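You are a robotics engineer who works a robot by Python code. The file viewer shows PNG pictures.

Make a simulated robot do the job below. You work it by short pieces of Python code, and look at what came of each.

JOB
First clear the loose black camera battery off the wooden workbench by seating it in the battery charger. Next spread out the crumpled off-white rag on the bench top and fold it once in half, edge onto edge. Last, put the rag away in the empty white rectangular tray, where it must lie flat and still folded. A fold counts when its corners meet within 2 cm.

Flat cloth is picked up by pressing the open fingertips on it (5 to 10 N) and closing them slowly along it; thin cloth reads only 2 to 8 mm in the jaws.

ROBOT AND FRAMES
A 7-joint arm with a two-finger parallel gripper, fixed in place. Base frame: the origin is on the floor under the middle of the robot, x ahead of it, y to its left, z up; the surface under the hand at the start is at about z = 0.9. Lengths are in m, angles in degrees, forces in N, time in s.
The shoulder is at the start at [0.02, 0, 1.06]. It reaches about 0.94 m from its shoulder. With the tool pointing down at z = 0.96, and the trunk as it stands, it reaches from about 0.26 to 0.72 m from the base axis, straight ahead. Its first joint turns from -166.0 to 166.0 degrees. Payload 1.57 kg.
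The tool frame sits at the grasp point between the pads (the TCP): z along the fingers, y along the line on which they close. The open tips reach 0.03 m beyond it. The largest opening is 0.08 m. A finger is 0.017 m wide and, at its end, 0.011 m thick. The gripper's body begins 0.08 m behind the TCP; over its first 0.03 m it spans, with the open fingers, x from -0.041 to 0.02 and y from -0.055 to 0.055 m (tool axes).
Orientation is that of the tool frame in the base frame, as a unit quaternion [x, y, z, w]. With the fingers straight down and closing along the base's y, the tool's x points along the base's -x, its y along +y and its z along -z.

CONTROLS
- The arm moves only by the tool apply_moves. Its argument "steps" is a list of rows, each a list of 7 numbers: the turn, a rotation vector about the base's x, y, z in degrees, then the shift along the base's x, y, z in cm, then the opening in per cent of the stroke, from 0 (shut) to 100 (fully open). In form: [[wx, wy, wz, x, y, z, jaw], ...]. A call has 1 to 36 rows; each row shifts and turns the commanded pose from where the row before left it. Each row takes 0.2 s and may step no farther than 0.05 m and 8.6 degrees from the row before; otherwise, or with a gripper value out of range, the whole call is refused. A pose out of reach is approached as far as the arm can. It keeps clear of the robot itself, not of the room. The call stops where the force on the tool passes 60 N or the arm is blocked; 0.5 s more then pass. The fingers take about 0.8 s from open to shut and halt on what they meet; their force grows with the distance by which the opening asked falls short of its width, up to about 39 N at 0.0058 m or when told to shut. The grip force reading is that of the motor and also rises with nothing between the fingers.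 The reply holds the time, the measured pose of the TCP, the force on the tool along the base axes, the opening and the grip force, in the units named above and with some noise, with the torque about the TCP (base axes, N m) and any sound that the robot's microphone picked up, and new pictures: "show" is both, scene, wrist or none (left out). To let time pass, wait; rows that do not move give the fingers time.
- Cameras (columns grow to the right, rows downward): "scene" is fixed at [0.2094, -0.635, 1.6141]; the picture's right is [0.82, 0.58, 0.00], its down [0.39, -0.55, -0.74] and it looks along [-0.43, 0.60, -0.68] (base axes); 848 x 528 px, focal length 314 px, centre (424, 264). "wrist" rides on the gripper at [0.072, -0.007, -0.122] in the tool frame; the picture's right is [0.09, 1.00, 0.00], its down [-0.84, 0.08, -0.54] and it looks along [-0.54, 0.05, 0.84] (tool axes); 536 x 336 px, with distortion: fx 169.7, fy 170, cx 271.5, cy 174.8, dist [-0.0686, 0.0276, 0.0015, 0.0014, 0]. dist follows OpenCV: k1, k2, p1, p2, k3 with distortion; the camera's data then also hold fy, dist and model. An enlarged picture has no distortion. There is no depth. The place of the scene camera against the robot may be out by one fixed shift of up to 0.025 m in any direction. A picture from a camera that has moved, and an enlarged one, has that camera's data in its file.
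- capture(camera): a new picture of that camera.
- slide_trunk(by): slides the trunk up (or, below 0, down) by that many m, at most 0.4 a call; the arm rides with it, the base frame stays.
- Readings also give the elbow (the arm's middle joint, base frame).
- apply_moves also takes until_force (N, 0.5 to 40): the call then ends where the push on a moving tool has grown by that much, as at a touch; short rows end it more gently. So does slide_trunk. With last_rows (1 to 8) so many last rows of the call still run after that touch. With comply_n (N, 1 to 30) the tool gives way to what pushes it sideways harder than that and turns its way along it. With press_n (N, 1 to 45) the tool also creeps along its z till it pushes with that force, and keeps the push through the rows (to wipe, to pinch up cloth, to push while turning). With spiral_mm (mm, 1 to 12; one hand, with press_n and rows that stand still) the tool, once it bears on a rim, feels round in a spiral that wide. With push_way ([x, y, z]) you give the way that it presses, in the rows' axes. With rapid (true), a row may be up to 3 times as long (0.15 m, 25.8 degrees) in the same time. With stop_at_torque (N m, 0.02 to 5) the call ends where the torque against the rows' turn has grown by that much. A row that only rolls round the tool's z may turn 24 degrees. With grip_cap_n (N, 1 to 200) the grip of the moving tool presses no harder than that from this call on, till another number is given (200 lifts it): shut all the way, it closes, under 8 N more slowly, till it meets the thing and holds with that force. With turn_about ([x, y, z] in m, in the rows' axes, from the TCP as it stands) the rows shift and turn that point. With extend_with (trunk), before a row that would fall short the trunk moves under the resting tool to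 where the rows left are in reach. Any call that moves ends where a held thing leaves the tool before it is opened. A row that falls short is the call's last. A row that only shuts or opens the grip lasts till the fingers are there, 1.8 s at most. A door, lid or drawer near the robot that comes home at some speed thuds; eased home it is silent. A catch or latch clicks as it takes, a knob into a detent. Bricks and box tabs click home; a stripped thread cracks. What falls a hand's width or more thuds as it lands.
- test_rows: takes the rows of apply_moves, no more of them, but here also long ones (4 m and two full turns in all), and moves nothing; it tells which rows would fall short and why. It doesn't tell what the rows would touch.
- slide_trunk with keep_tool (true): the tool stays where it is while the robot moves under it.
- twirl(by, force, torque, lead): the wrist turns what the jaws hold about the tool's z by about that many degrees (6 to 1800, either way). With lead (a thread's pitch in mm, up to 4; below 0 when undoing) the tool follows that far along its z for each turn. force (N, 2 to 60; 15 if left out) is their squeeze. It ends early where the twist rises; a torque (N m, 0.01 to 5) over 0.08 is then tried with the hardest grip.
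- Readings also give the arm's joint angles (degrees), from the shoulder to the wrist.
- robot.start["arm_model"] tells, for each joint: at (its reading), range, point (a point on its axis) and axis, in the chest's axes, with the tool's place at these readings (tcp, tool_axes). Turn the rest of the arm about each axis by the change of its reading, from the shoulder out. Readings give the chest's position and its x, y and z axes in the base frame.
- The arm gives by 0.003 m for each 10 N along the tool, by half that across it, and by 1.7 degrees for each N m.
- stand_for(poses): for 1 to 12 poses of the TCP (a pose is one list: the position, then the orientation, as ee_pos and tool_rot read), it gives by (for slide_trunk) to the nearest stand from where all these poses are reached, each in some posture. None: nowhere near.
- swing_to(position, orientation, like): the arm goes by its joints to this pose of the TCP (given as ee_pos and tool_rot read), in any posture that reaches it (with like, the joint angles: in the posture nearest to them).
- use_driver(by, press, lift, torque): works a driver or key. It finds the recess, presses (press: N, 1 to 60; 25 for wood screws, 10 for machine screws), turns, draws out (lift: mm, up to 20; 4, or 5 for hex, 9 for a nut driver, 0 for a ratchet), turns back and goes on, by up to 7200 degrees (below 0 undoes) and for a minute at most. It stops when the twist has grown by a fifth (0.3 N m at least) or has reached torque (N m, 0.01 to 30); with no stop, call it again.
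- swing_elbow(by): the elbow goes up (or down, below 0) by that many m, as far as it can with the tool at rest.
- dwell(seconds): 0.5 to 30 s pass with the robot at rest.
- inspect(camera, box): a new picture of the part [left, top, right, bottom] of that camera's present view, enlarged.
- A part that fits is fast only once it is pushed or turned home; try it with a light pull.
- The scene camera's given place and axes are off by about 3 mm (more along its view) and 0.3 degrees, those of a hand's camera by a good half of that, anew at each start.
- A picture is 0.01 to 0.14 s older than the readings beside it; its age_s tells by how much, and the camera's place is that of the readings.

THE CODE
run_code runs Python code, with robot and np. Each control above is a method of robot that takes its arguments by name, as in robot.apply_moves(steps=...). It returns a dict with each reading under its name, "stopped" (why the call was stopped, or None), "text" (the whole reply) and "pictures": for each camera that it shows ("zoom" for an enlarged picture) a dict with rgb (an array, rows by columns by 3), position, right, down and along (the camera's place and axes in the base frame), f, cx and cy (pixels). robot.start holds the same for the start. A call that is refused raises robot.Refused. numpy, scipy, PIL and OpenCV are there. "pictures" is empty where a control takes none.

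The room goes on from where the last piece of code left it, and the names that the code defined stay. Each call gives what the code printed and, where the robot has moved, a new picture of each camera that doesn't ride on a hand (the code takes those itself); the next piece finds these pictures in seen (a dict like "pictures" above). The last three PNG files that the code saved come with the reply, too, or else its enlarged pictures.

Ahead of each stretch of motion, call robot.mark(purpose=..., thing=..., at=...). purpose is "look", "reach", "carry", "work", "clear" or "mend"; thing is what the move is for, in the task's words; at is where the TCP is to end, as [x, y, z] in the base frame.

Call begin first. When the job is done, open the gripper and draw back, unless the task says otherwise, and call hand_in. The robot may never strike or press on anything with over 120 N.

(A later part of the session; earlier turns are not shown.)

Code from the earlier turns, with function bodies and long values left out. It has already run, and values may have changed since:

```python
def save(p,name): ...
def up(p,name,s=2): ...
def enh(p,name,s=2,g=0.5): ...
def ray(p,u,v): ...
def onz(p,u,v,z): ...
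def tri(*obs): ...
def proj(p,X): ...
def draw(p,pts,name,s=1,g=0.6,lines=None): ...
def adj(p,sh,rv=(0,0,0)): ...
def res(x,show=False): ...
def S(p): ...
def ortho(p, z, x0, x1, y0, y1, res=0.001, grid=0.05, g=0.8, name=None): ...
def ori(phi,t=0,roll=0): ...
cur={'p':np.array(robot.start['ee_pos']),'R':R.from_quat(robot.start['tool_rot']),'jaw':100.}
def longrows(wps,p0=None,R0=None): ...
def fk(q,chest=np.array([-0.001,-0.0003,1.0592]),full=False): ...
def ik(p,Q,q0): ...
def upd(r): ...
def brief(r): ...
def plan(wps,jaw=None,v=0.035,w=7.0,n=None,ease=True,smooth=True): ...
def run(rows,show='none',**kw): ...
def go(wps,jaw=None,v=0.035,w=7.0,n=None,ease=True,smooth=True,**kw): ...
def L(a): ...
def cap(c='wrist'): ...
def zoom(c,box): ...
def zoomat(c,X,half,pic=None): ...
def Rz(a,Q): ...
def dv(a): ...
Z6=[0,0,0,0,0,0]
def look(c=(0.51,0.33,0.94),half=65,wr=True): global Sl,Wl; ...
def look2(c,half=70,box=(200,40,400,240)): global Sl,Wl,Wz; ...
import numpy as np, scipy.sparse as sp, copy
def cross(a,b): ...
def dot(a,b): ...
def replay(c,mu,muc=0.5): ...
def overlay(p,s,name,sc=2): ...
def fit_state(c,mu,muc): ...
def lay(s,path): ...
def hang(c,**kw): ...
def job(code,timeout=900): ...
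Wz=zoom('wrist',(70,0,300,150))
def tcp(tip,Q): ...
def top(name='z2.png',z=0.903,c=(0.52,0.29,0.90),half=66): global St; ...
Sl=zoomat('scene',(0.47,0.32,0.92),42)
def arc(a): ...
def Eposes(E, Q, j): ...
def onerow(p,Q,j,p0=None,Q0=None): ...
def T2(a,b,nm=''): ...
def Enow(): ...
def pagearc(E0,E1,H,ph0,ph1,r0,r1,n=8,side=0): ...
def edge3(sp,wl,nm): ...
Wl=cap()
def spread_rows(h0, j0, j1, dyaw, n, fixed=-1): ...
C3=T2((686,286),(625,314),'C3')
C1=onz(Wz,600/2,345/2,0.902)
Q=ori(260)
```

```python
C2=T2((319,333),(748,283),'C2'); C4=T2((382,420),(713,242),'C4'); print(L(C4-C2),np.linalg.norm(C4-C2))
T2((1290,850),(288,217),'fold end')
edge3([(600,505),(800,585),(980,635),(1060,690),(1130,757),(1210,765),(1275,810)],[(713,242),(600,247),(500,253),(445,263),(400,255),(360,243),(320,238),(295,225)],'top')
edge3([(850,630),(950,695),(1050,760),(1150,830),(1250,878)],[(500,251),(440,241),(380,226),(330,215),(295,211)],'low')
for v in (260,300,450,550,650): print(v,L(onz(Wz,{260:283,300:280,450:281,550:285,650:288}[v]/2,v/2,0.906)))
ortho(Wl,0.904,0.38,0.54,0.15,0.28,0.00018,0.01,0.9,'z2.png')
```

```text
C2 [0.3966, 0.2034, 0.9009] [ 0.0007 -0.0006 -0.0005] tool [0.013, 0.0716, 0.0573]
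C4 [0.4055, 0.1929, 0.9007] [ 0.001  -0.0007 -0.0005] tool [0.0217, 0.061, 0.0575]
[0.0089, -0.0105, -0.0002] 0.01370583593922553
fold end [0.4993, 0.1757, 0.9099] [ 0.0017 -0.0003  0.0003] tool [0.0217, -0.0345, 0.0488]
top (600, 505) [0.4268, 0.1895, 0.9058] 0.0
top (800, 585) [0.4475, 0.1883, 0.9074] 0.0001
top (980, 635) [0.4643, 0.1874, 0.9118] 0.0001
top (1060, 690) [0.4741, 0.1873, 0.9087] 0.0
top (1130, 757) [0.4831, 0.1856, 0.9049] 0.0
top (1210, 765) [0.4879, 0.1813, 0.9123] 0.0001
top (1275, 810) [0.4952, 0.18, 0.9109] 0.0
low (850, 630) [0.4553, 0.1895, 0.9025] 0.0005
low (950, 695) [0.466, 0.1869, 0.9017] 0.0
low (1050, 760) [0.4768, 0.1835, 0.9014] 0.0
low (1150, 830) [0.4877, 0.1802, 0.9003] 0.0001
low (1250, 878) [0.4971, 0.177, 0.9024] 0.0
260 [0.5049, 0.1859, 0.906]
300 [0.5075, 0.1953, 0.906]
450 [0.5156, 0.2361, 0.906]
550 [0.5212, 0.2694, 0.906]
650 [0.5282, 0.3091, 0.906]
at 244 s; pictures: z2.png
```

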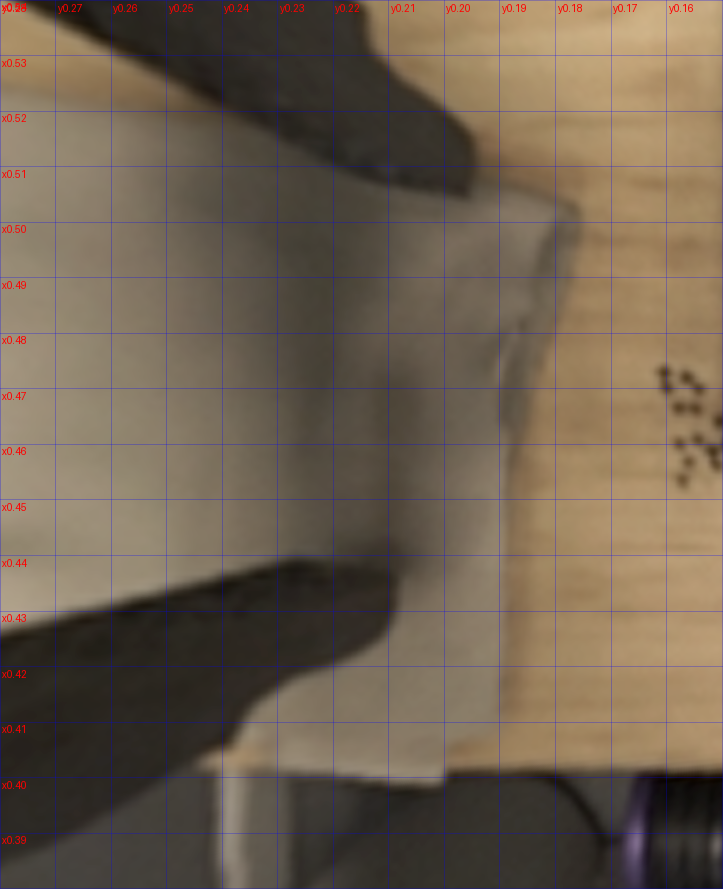

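```python
Q=ori(259); m=np.array([0.4685,0.1995])
robot.mark(purpose='reach',thing='off-white rag',at=[0.4685,0.1995,0.933])
r=go([((m[0]+0.002,m[1],0.948),Q),((m[0],m[1],0.939),Q)],jaw=70,v=0.015)
r=run([[0,0,0,0,0,-0.2,70]]*6,until_force=3)
look2((0.455,0.21,0.90),half=36,box=(180,80,400,218))
```

```text
t 244.8 p [0.4675, 0.2018, 0.9392] F [0.0, -1.0, -0.7] T [0.0, 0.01, 0.02] open 0.0568 grip 0.0 q [-14.3, 28.4, 12.7, 102.2, -8.0, 50.3, -48.5] STOP None
    joints allow a turn about the tool's z of: [270.0, -160.0]
t 246.4 p [0.4674, 0.2014, 0.9329] F [0.1, 0.0, 0.3] T [-0.04, 0.0, -0.02] open 0.0558 grip 0.2 q [-14.3, 28.9, 12.7, 102.6, -8.2, 49.6, -48.4] STOP stopped in row 6: the force on the tool changed by as much as was asked; the commanded pose now lies on the row's line, as far along as the tool got
    joints allow a turn about the tool's z of: [270.0, -160.0]
    stopped in row 6: the force on the tool changed by as much as was asked; the commanded pose now lies on the row's line, as far along as the tool got
at 246 s; pictures: scene, z1.png, z0.png
```

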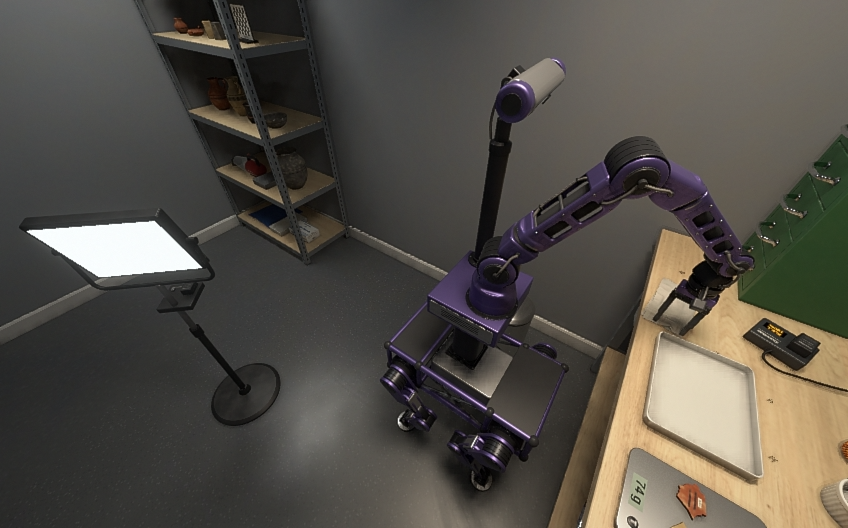

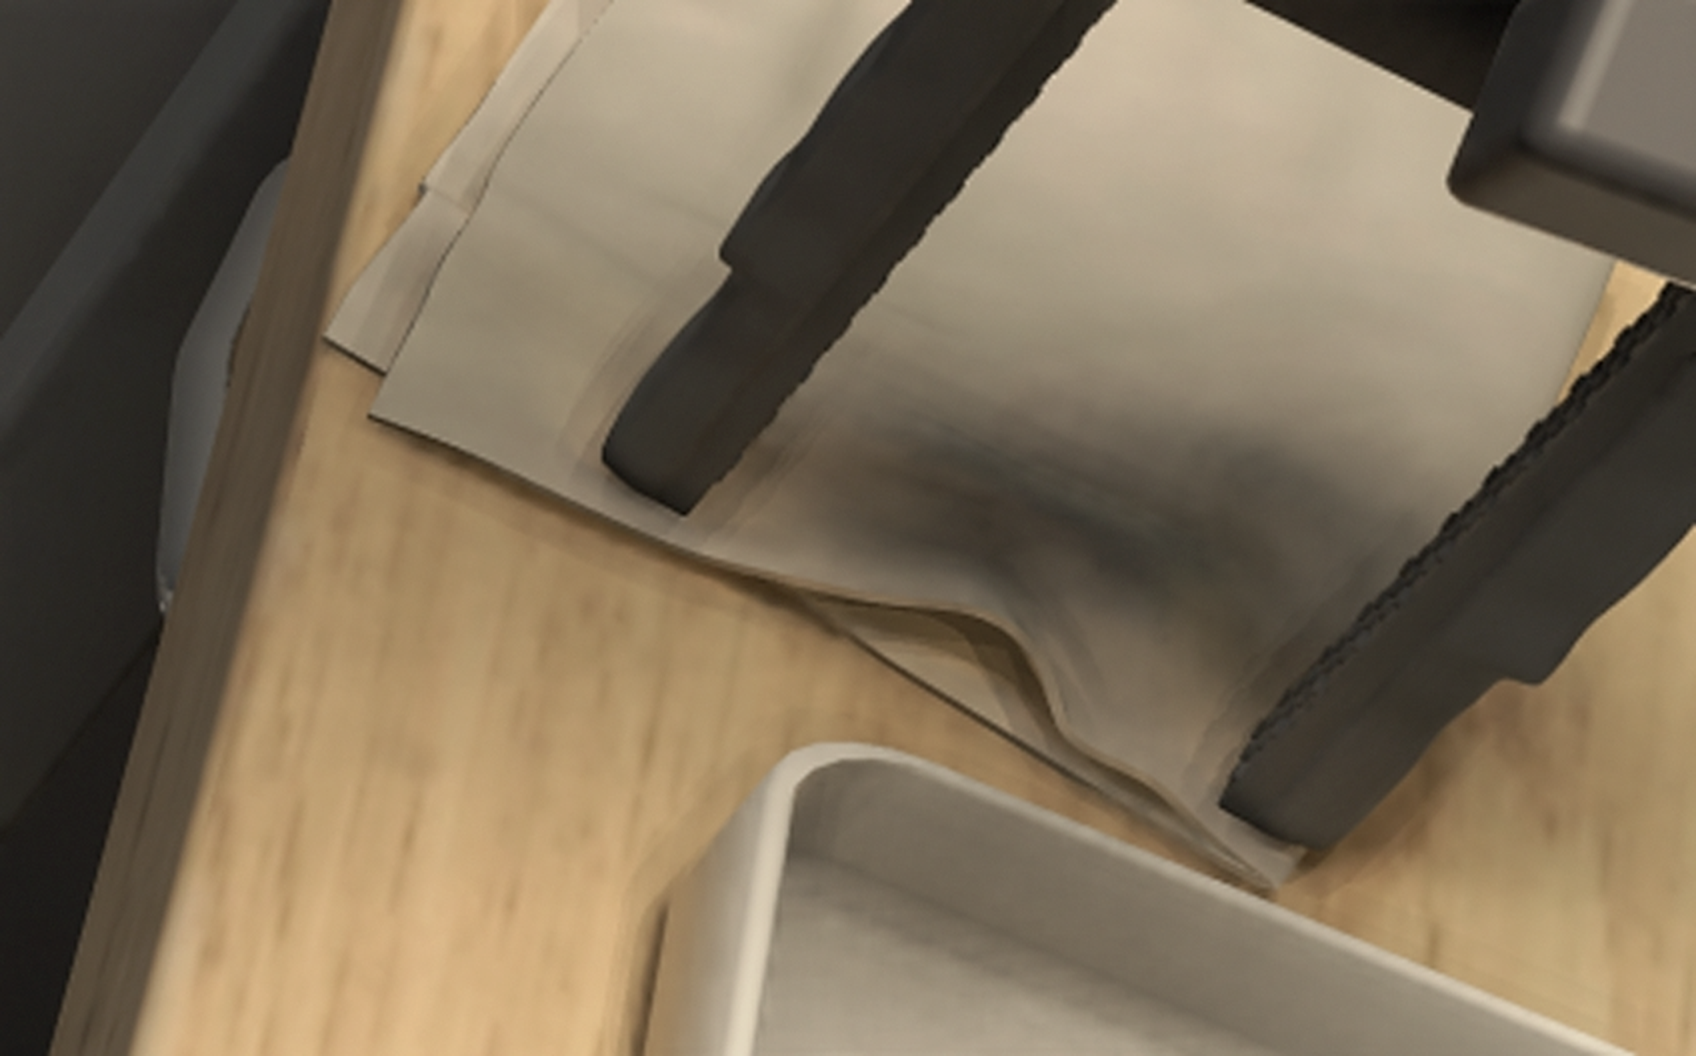

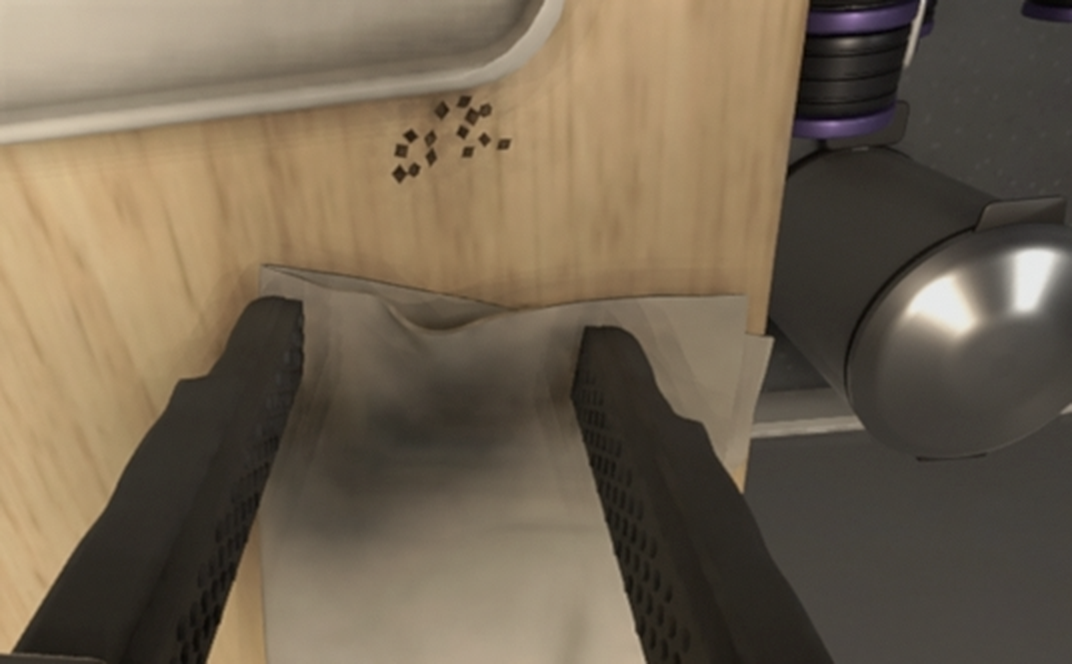

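```python
robot.mark(purpose='reach',thing='off-white rag',at=[0.454,0.204,0.933])
r=run([Z6+[70]]*3+spread_rows(-11,70,35,0,7),press_n=7)
look2((0.455,0.21,0.90),half=36,box=(180,80,400,218))
```

```text
t 248.8 p [0.4559, 0.2033, 0.9325] F [2.6, 0.5, 5.8] T [0.0, 0.0, 0.02] open 0.0258 grip 0.2 q [-14.7, 27.7, 13.0, 104.8, -8.0, 48.5, -47.7] STOP None
    joints allow a turn about the tool's z of: [270.0, -170.0]
at 249 s; pictures: scene, z1.png, z0.png
```

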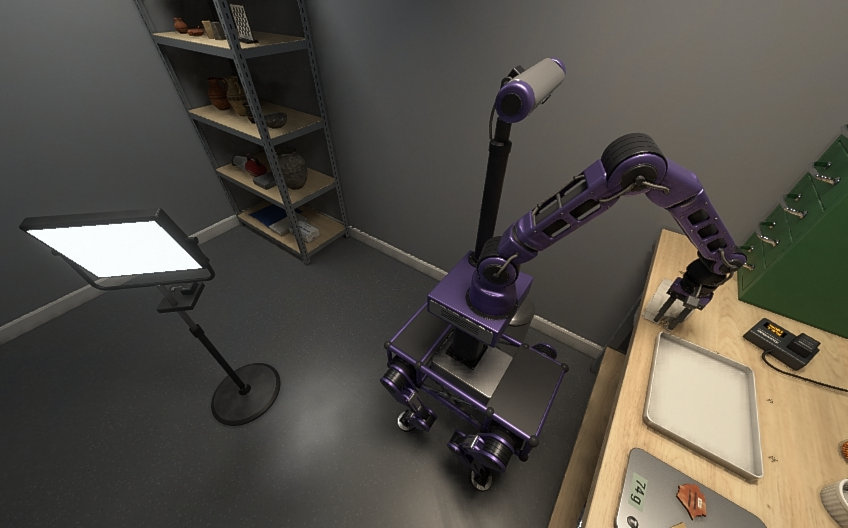

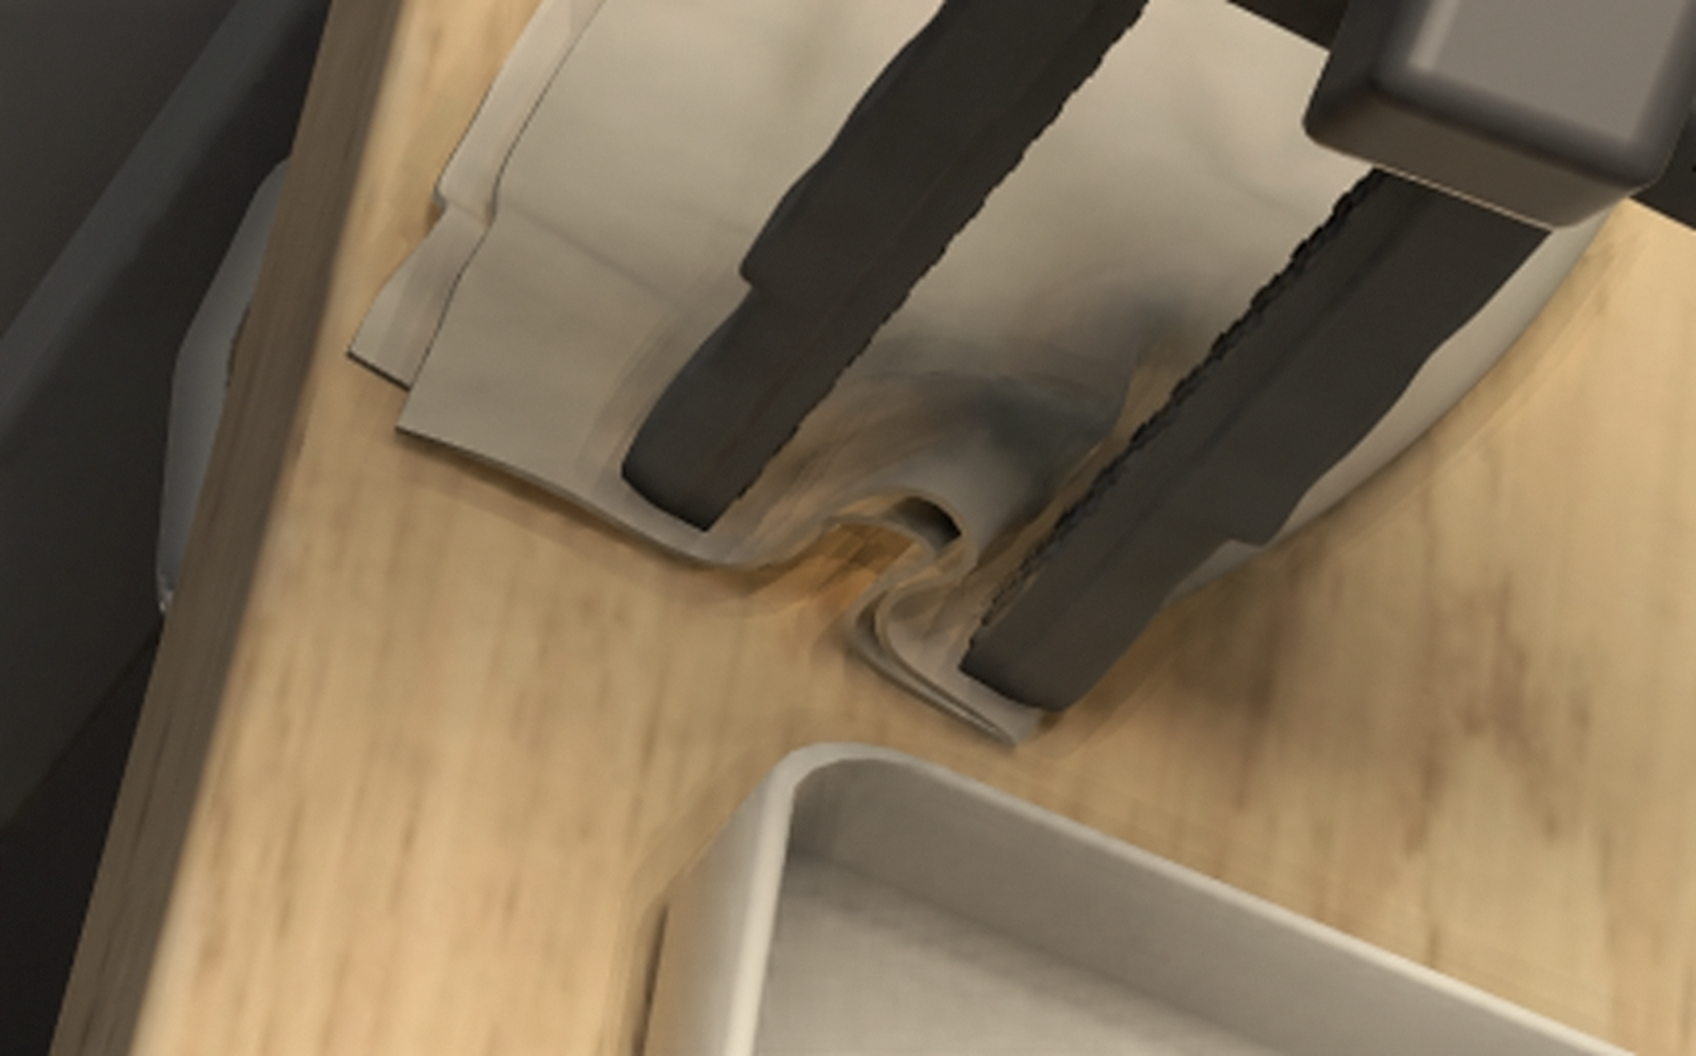

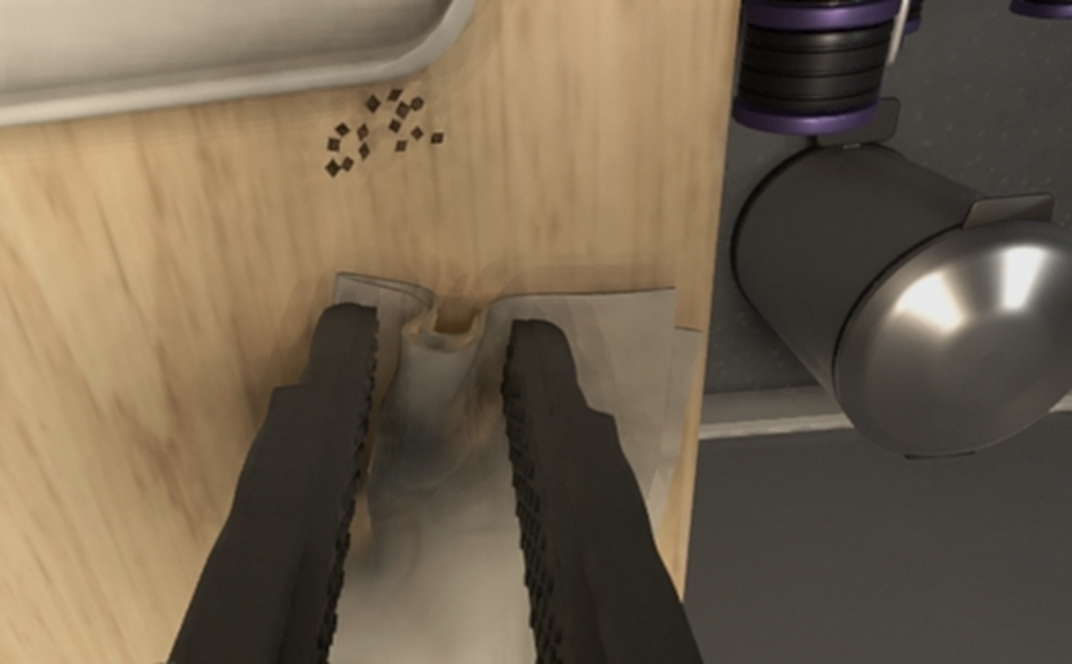

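```python
robot.mark(purpose='reach',thing='off-white rag',at=[0.448,0.205,0.933])
rows=spread_rows(-11,35,0,0,6)
for k,x in enumerate(rows): x[3]*=0.6; x[4]*=0.6; x[6]=max(0,x[6])
r=run(rows+[Z6+[0]],press_n=7)
look2((0.455,0.23,0.90),half=44,box=(180,80,400,218))
```

```text
t 250.4 p [0.4467, 0.2051, 0.9334] F [2.0, 0.2, 6.2] T [-0.07, 0.0, 0.03] open 0.0043 grip 11.9 q [-15.1, 26.9, 13.2, 106.0, -7.9, 48.1, -47.3] STOP None
    joints allow a turn about the tool's z of: [270.0, -170.0]
at 250 s; pictures: scene, z1.png, z0.png
```

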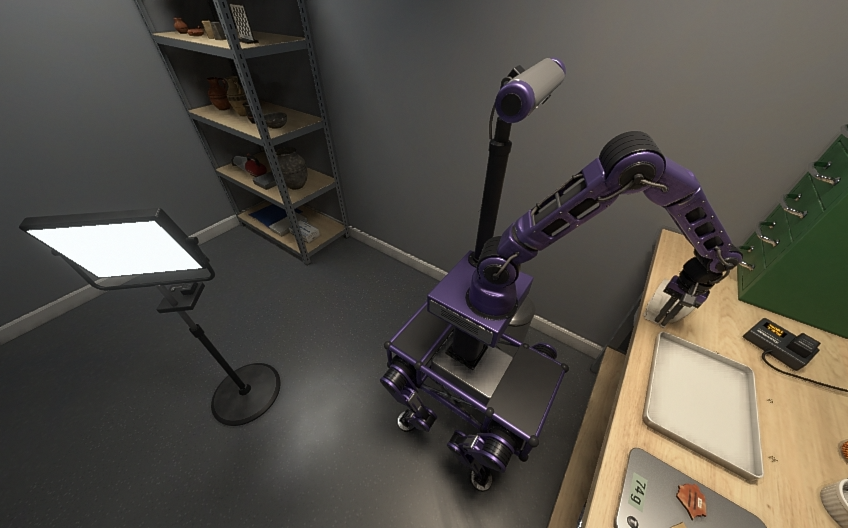

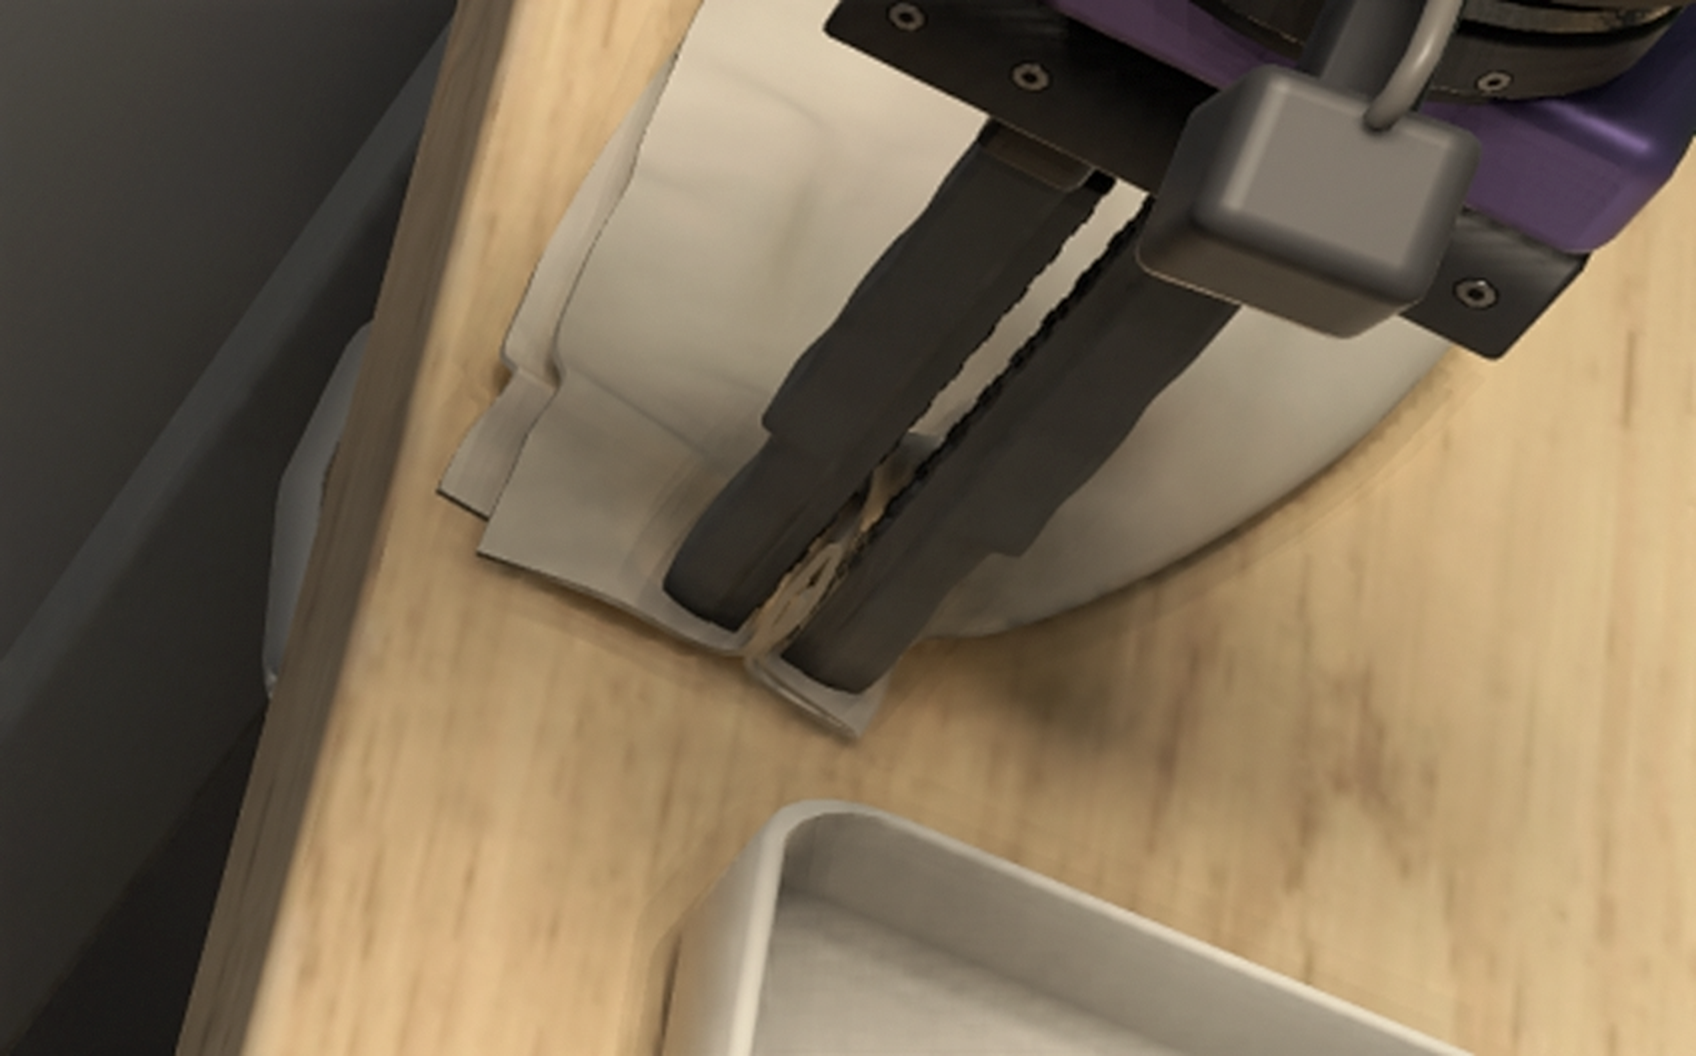

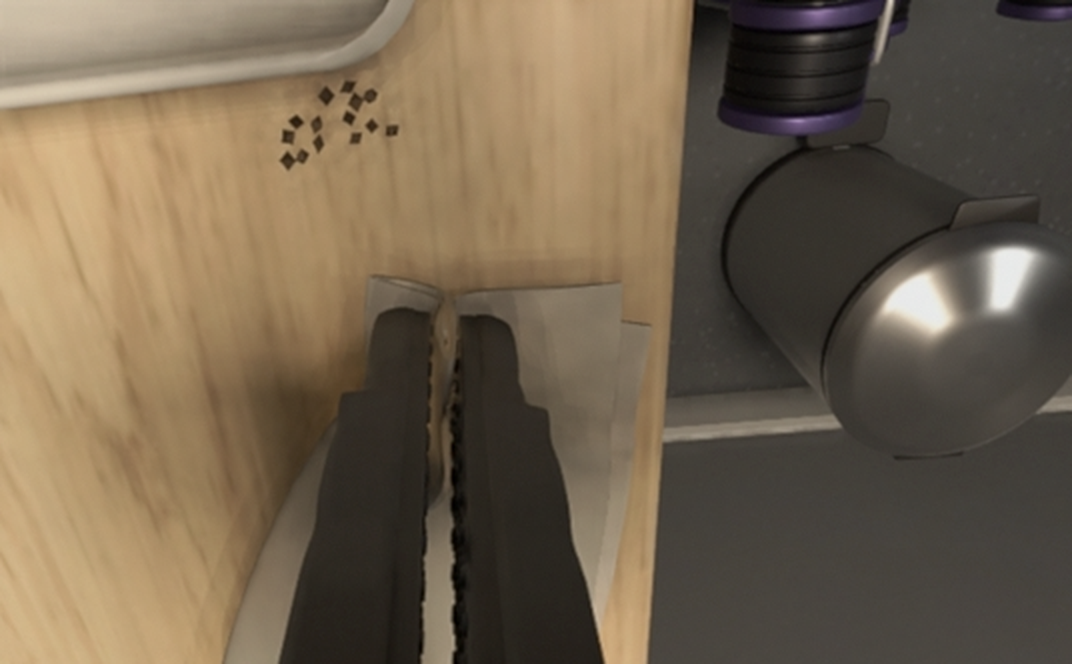

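```python
robot.mark(purpose='carry',thing='off-white rag',at=[0.535,-0.085,0.935])
r=go([((0.450,0.204,0.953),ori(259)),((0.480,0.192,0.974),ori(266)),((0.515,0.176,0.979),ori(275))],jaw=0,v=0.011)
look2((0.49,0.27,0.91),half=66,box=(130,60,430,250))
```

```text
t 253.3 p [0.5145, 0.1757, 0.9725] F [0.0, 0.2, 0.3] T [-0.01, 0.01, -0.04] open 0.0043 grip 11.8 q [-7.9, 30.5, 15.9, 92.7, -9.4, 58.1, -68.3] STOP None
    joints allow a turn about the tool's z of: [290.0, -140.0]
at 253 s; pictures: scene, z1.png, z0.png
```

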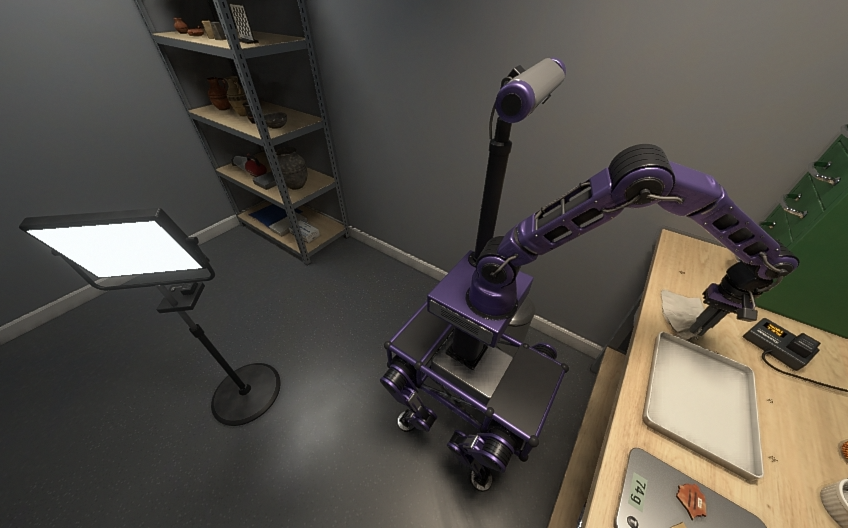

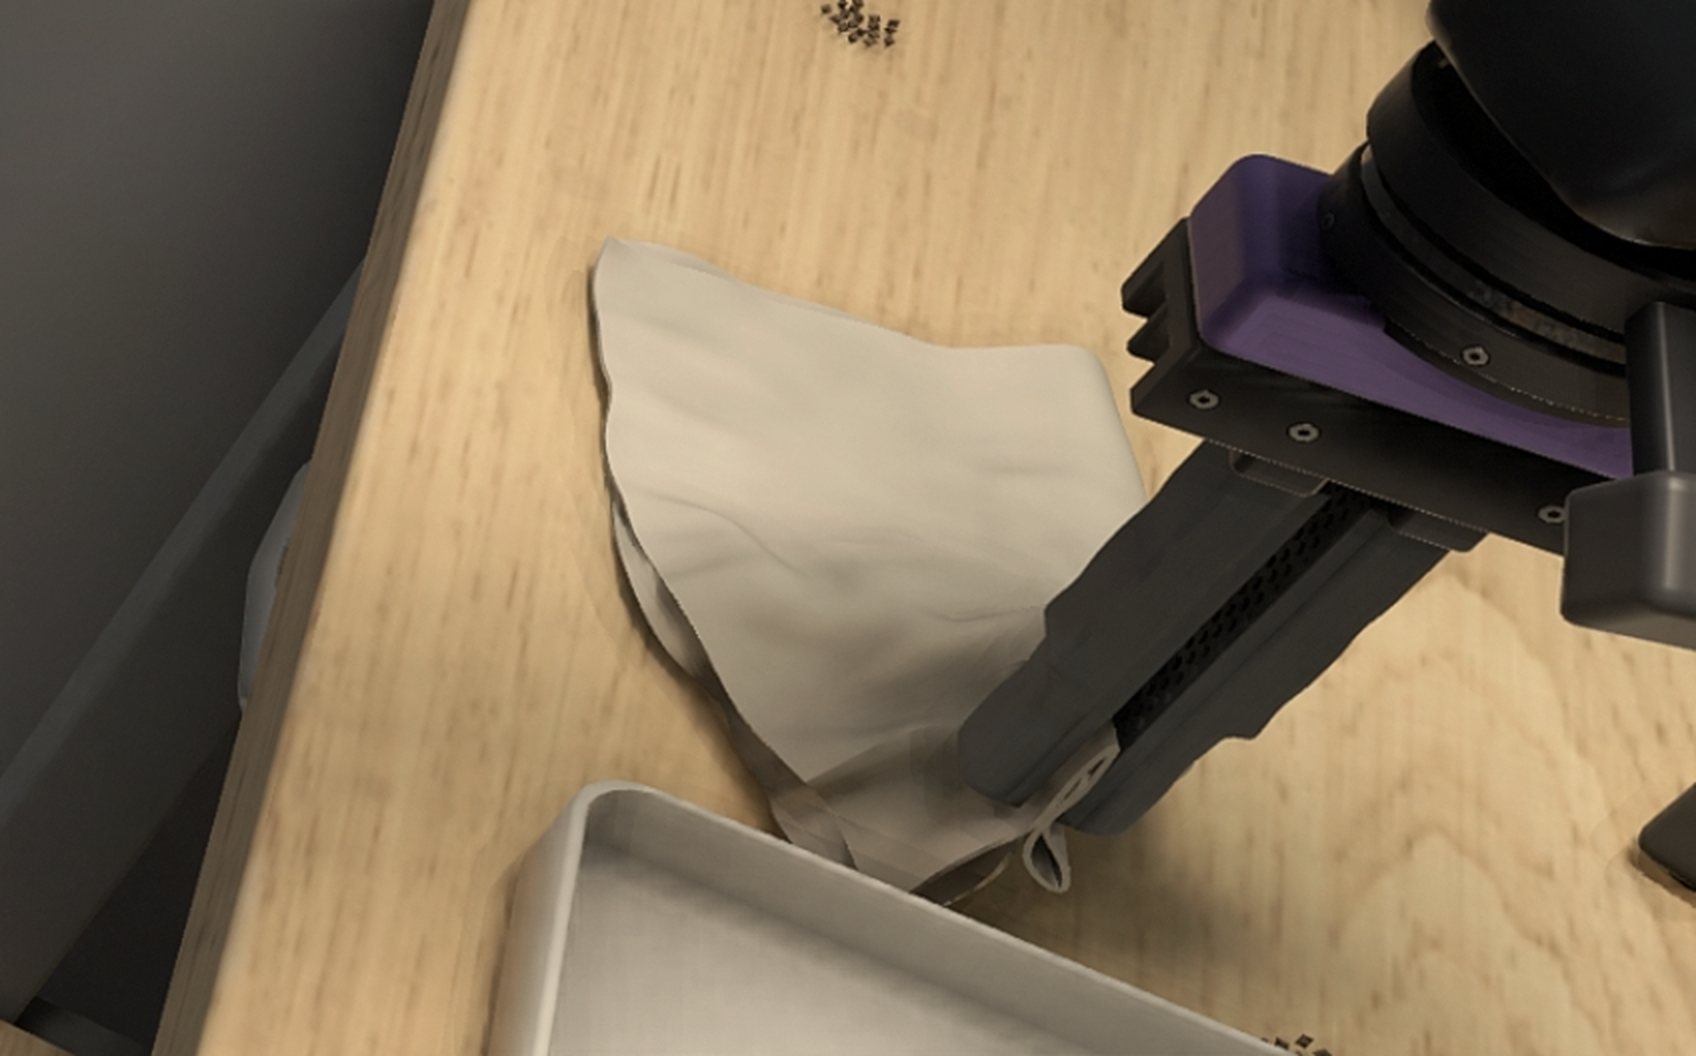

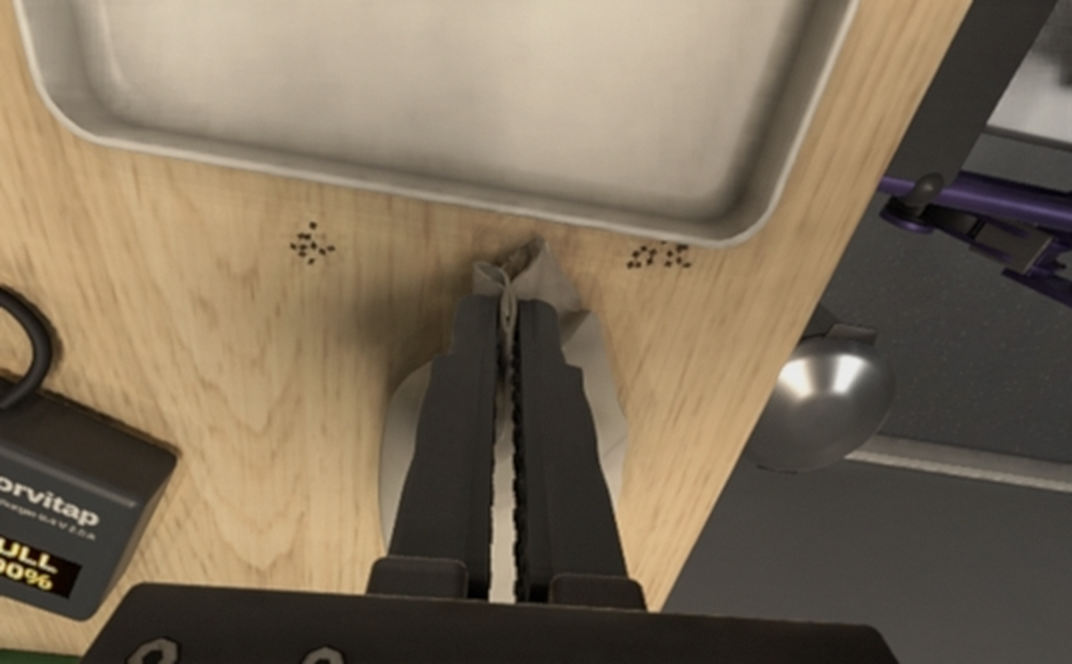

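```python
look2((0.505,0.18,0.92),half=30,box=(235,105,335,168))
print(cur['p'])
```

```text
[0.5145 0.1757 0.9725]
at 253 s; pictures: z1.png, z0.png
```

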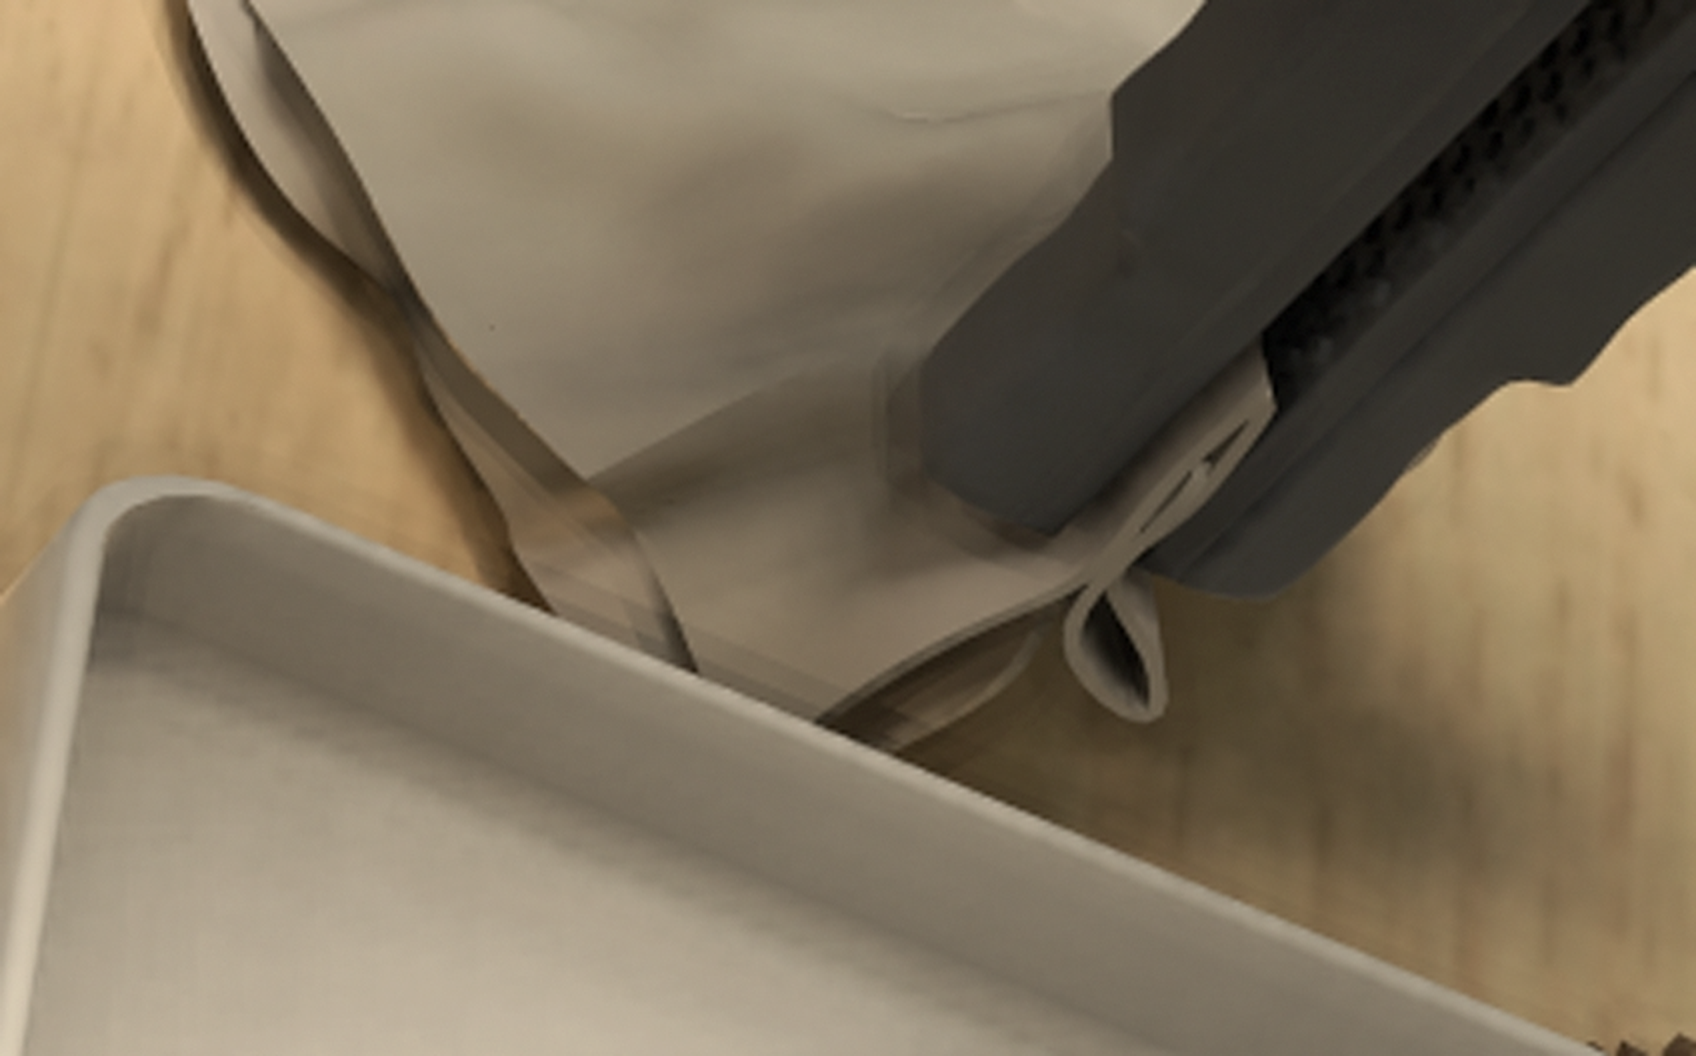

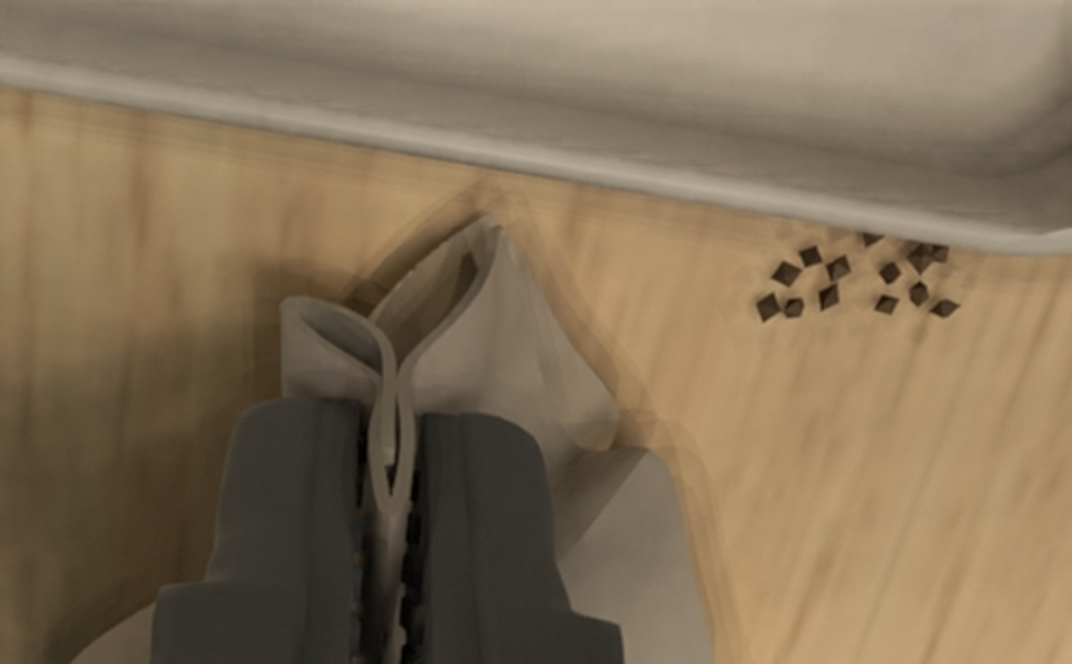

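```python
W=[((0.521,0.173,0.963),ori(277,6)),((0.534,0.157,0.974),ori(279,12)),((0.550,0.115,0.971),ori(281,15))]
r=go([(tcp(t_,Q_),Q_) for t_,Q_ in W],jaw=0,v=0.011)
look2((0.52,0.19,0.92),half=60,box=(150,60,410,225))
```

```text
t 255.8 p [0.5469, 0.1235, 1.0024] F [0.4, -0.2, -0.3] T [0.02, -0.04, -0.04] open 0.0043 grip 12.4 q [-11.6, 31.8, 11.0, 85.9, -22.5, 66.9, -70.1] STOP None
    joints allow a turn about the tool's z of: [300.0, -110.0]
at 256 s; pictures: scene, z1.png, z0.png
```

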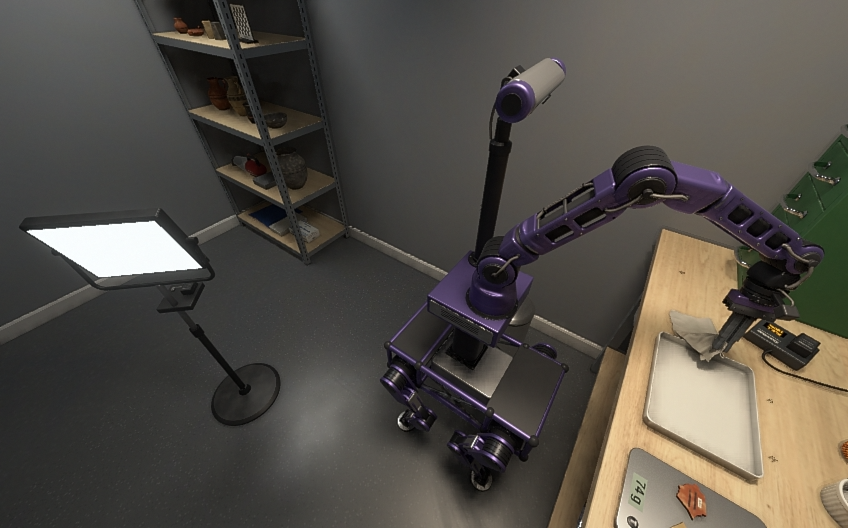

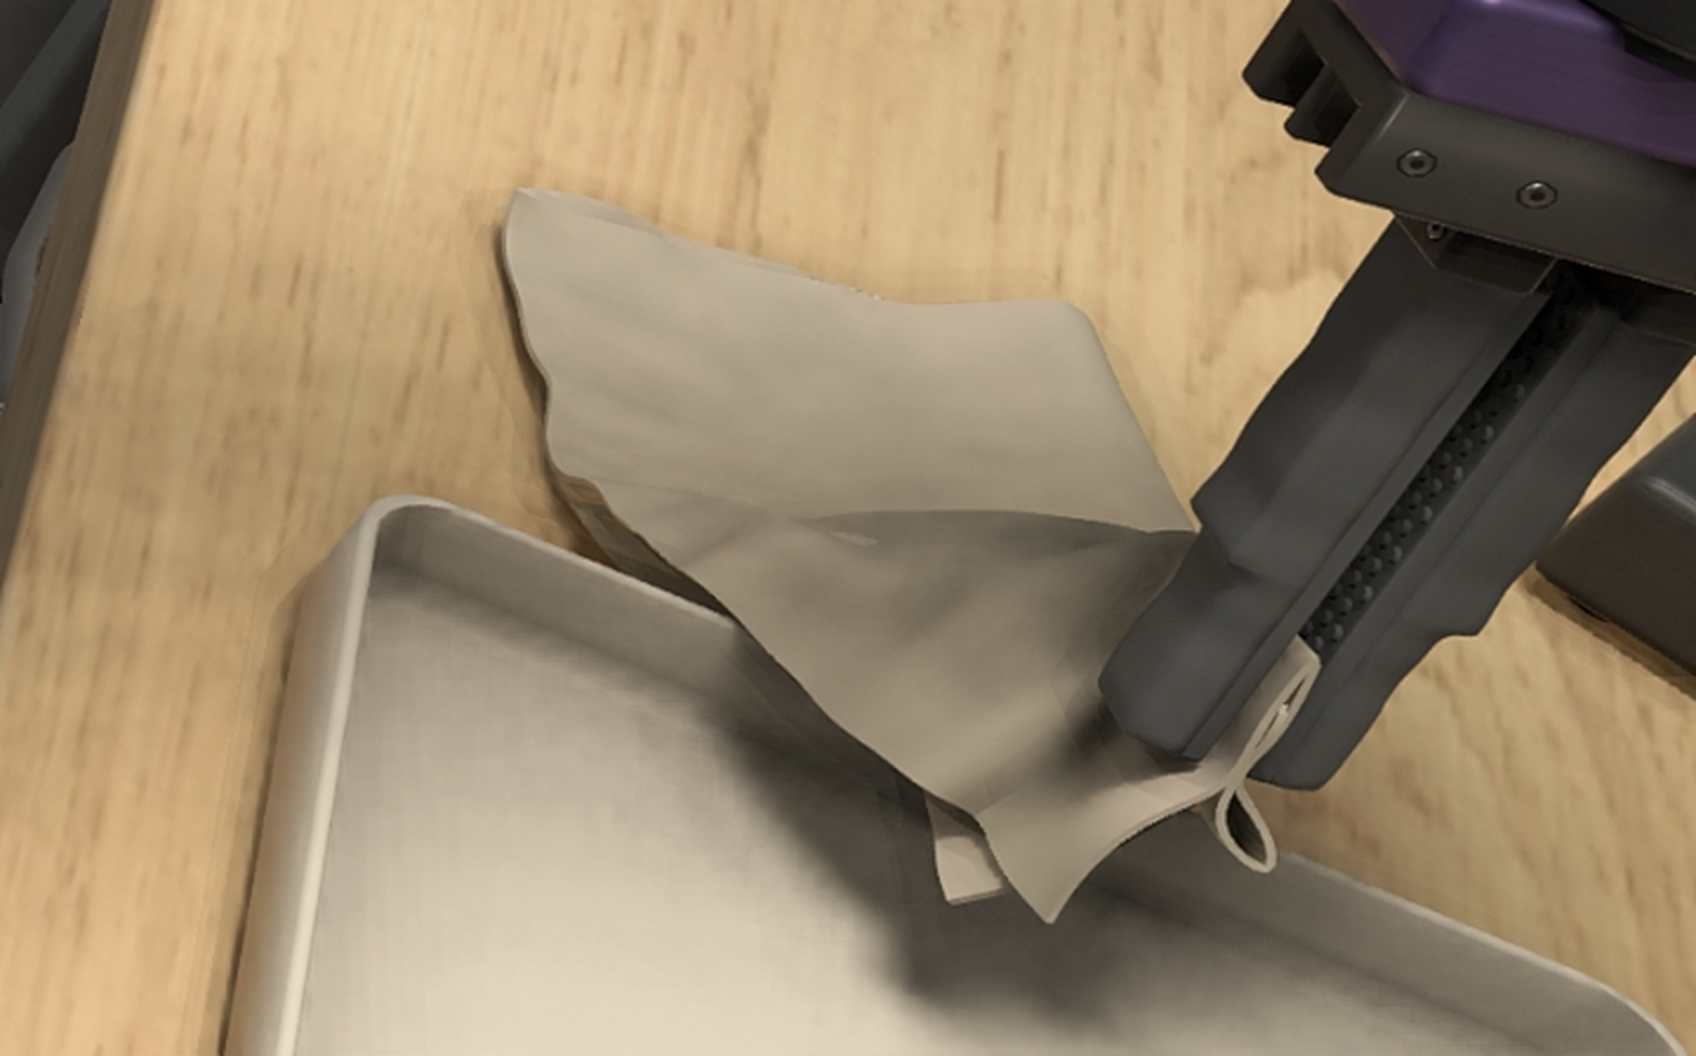

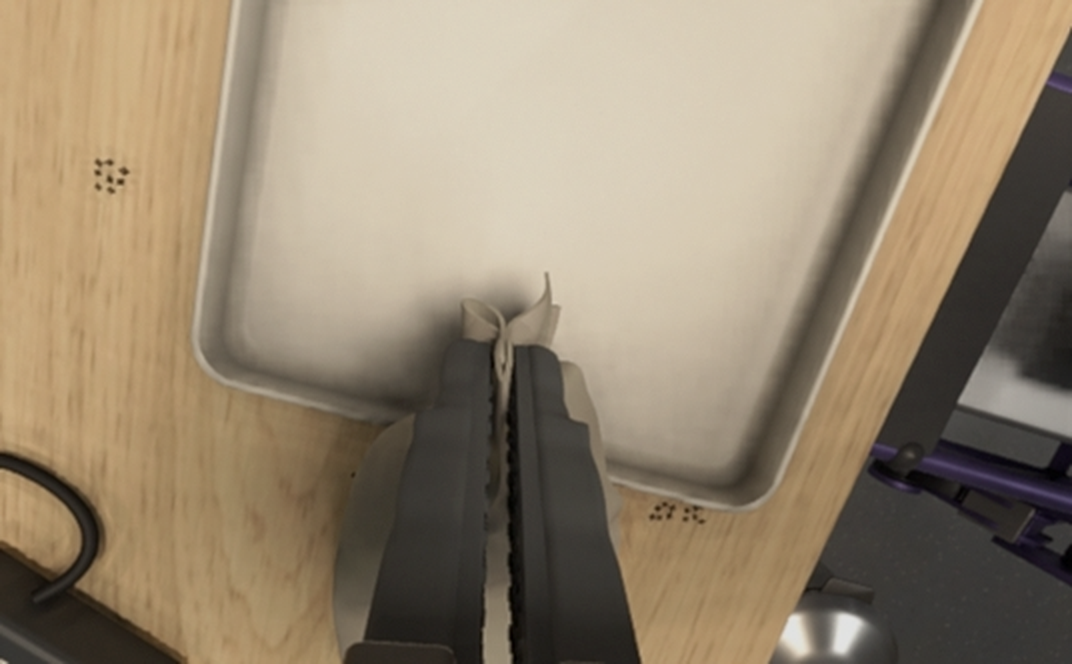

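```python
W=[((0.555,0.080,0.960),ori(280,14)),((0.553,0.025,0.953),ori(276,12))]
r=go([(tcp(t_,Q_),Q_) for t_,Q_ in W],jaw=0,v=0.012)
look2((0.53,0.11,0.92),half=60,box=(150,90,410,255))
```

```text
t 258.2 p [0.5527, 0.0307, 0.9824] F [0.5, 0.0, -0.4] T [-0.01, -0.04, -0.02] open 0.0043 grip 11.9 q [-1.6, 30.7, 9.4, 90.7, -19.6, 60.7, -76.5] STOP None
    joints allow a turn about the tool's z of: [300.0, -110.0]
at 258 s; pictures: scene, z1.png, z0.png
```

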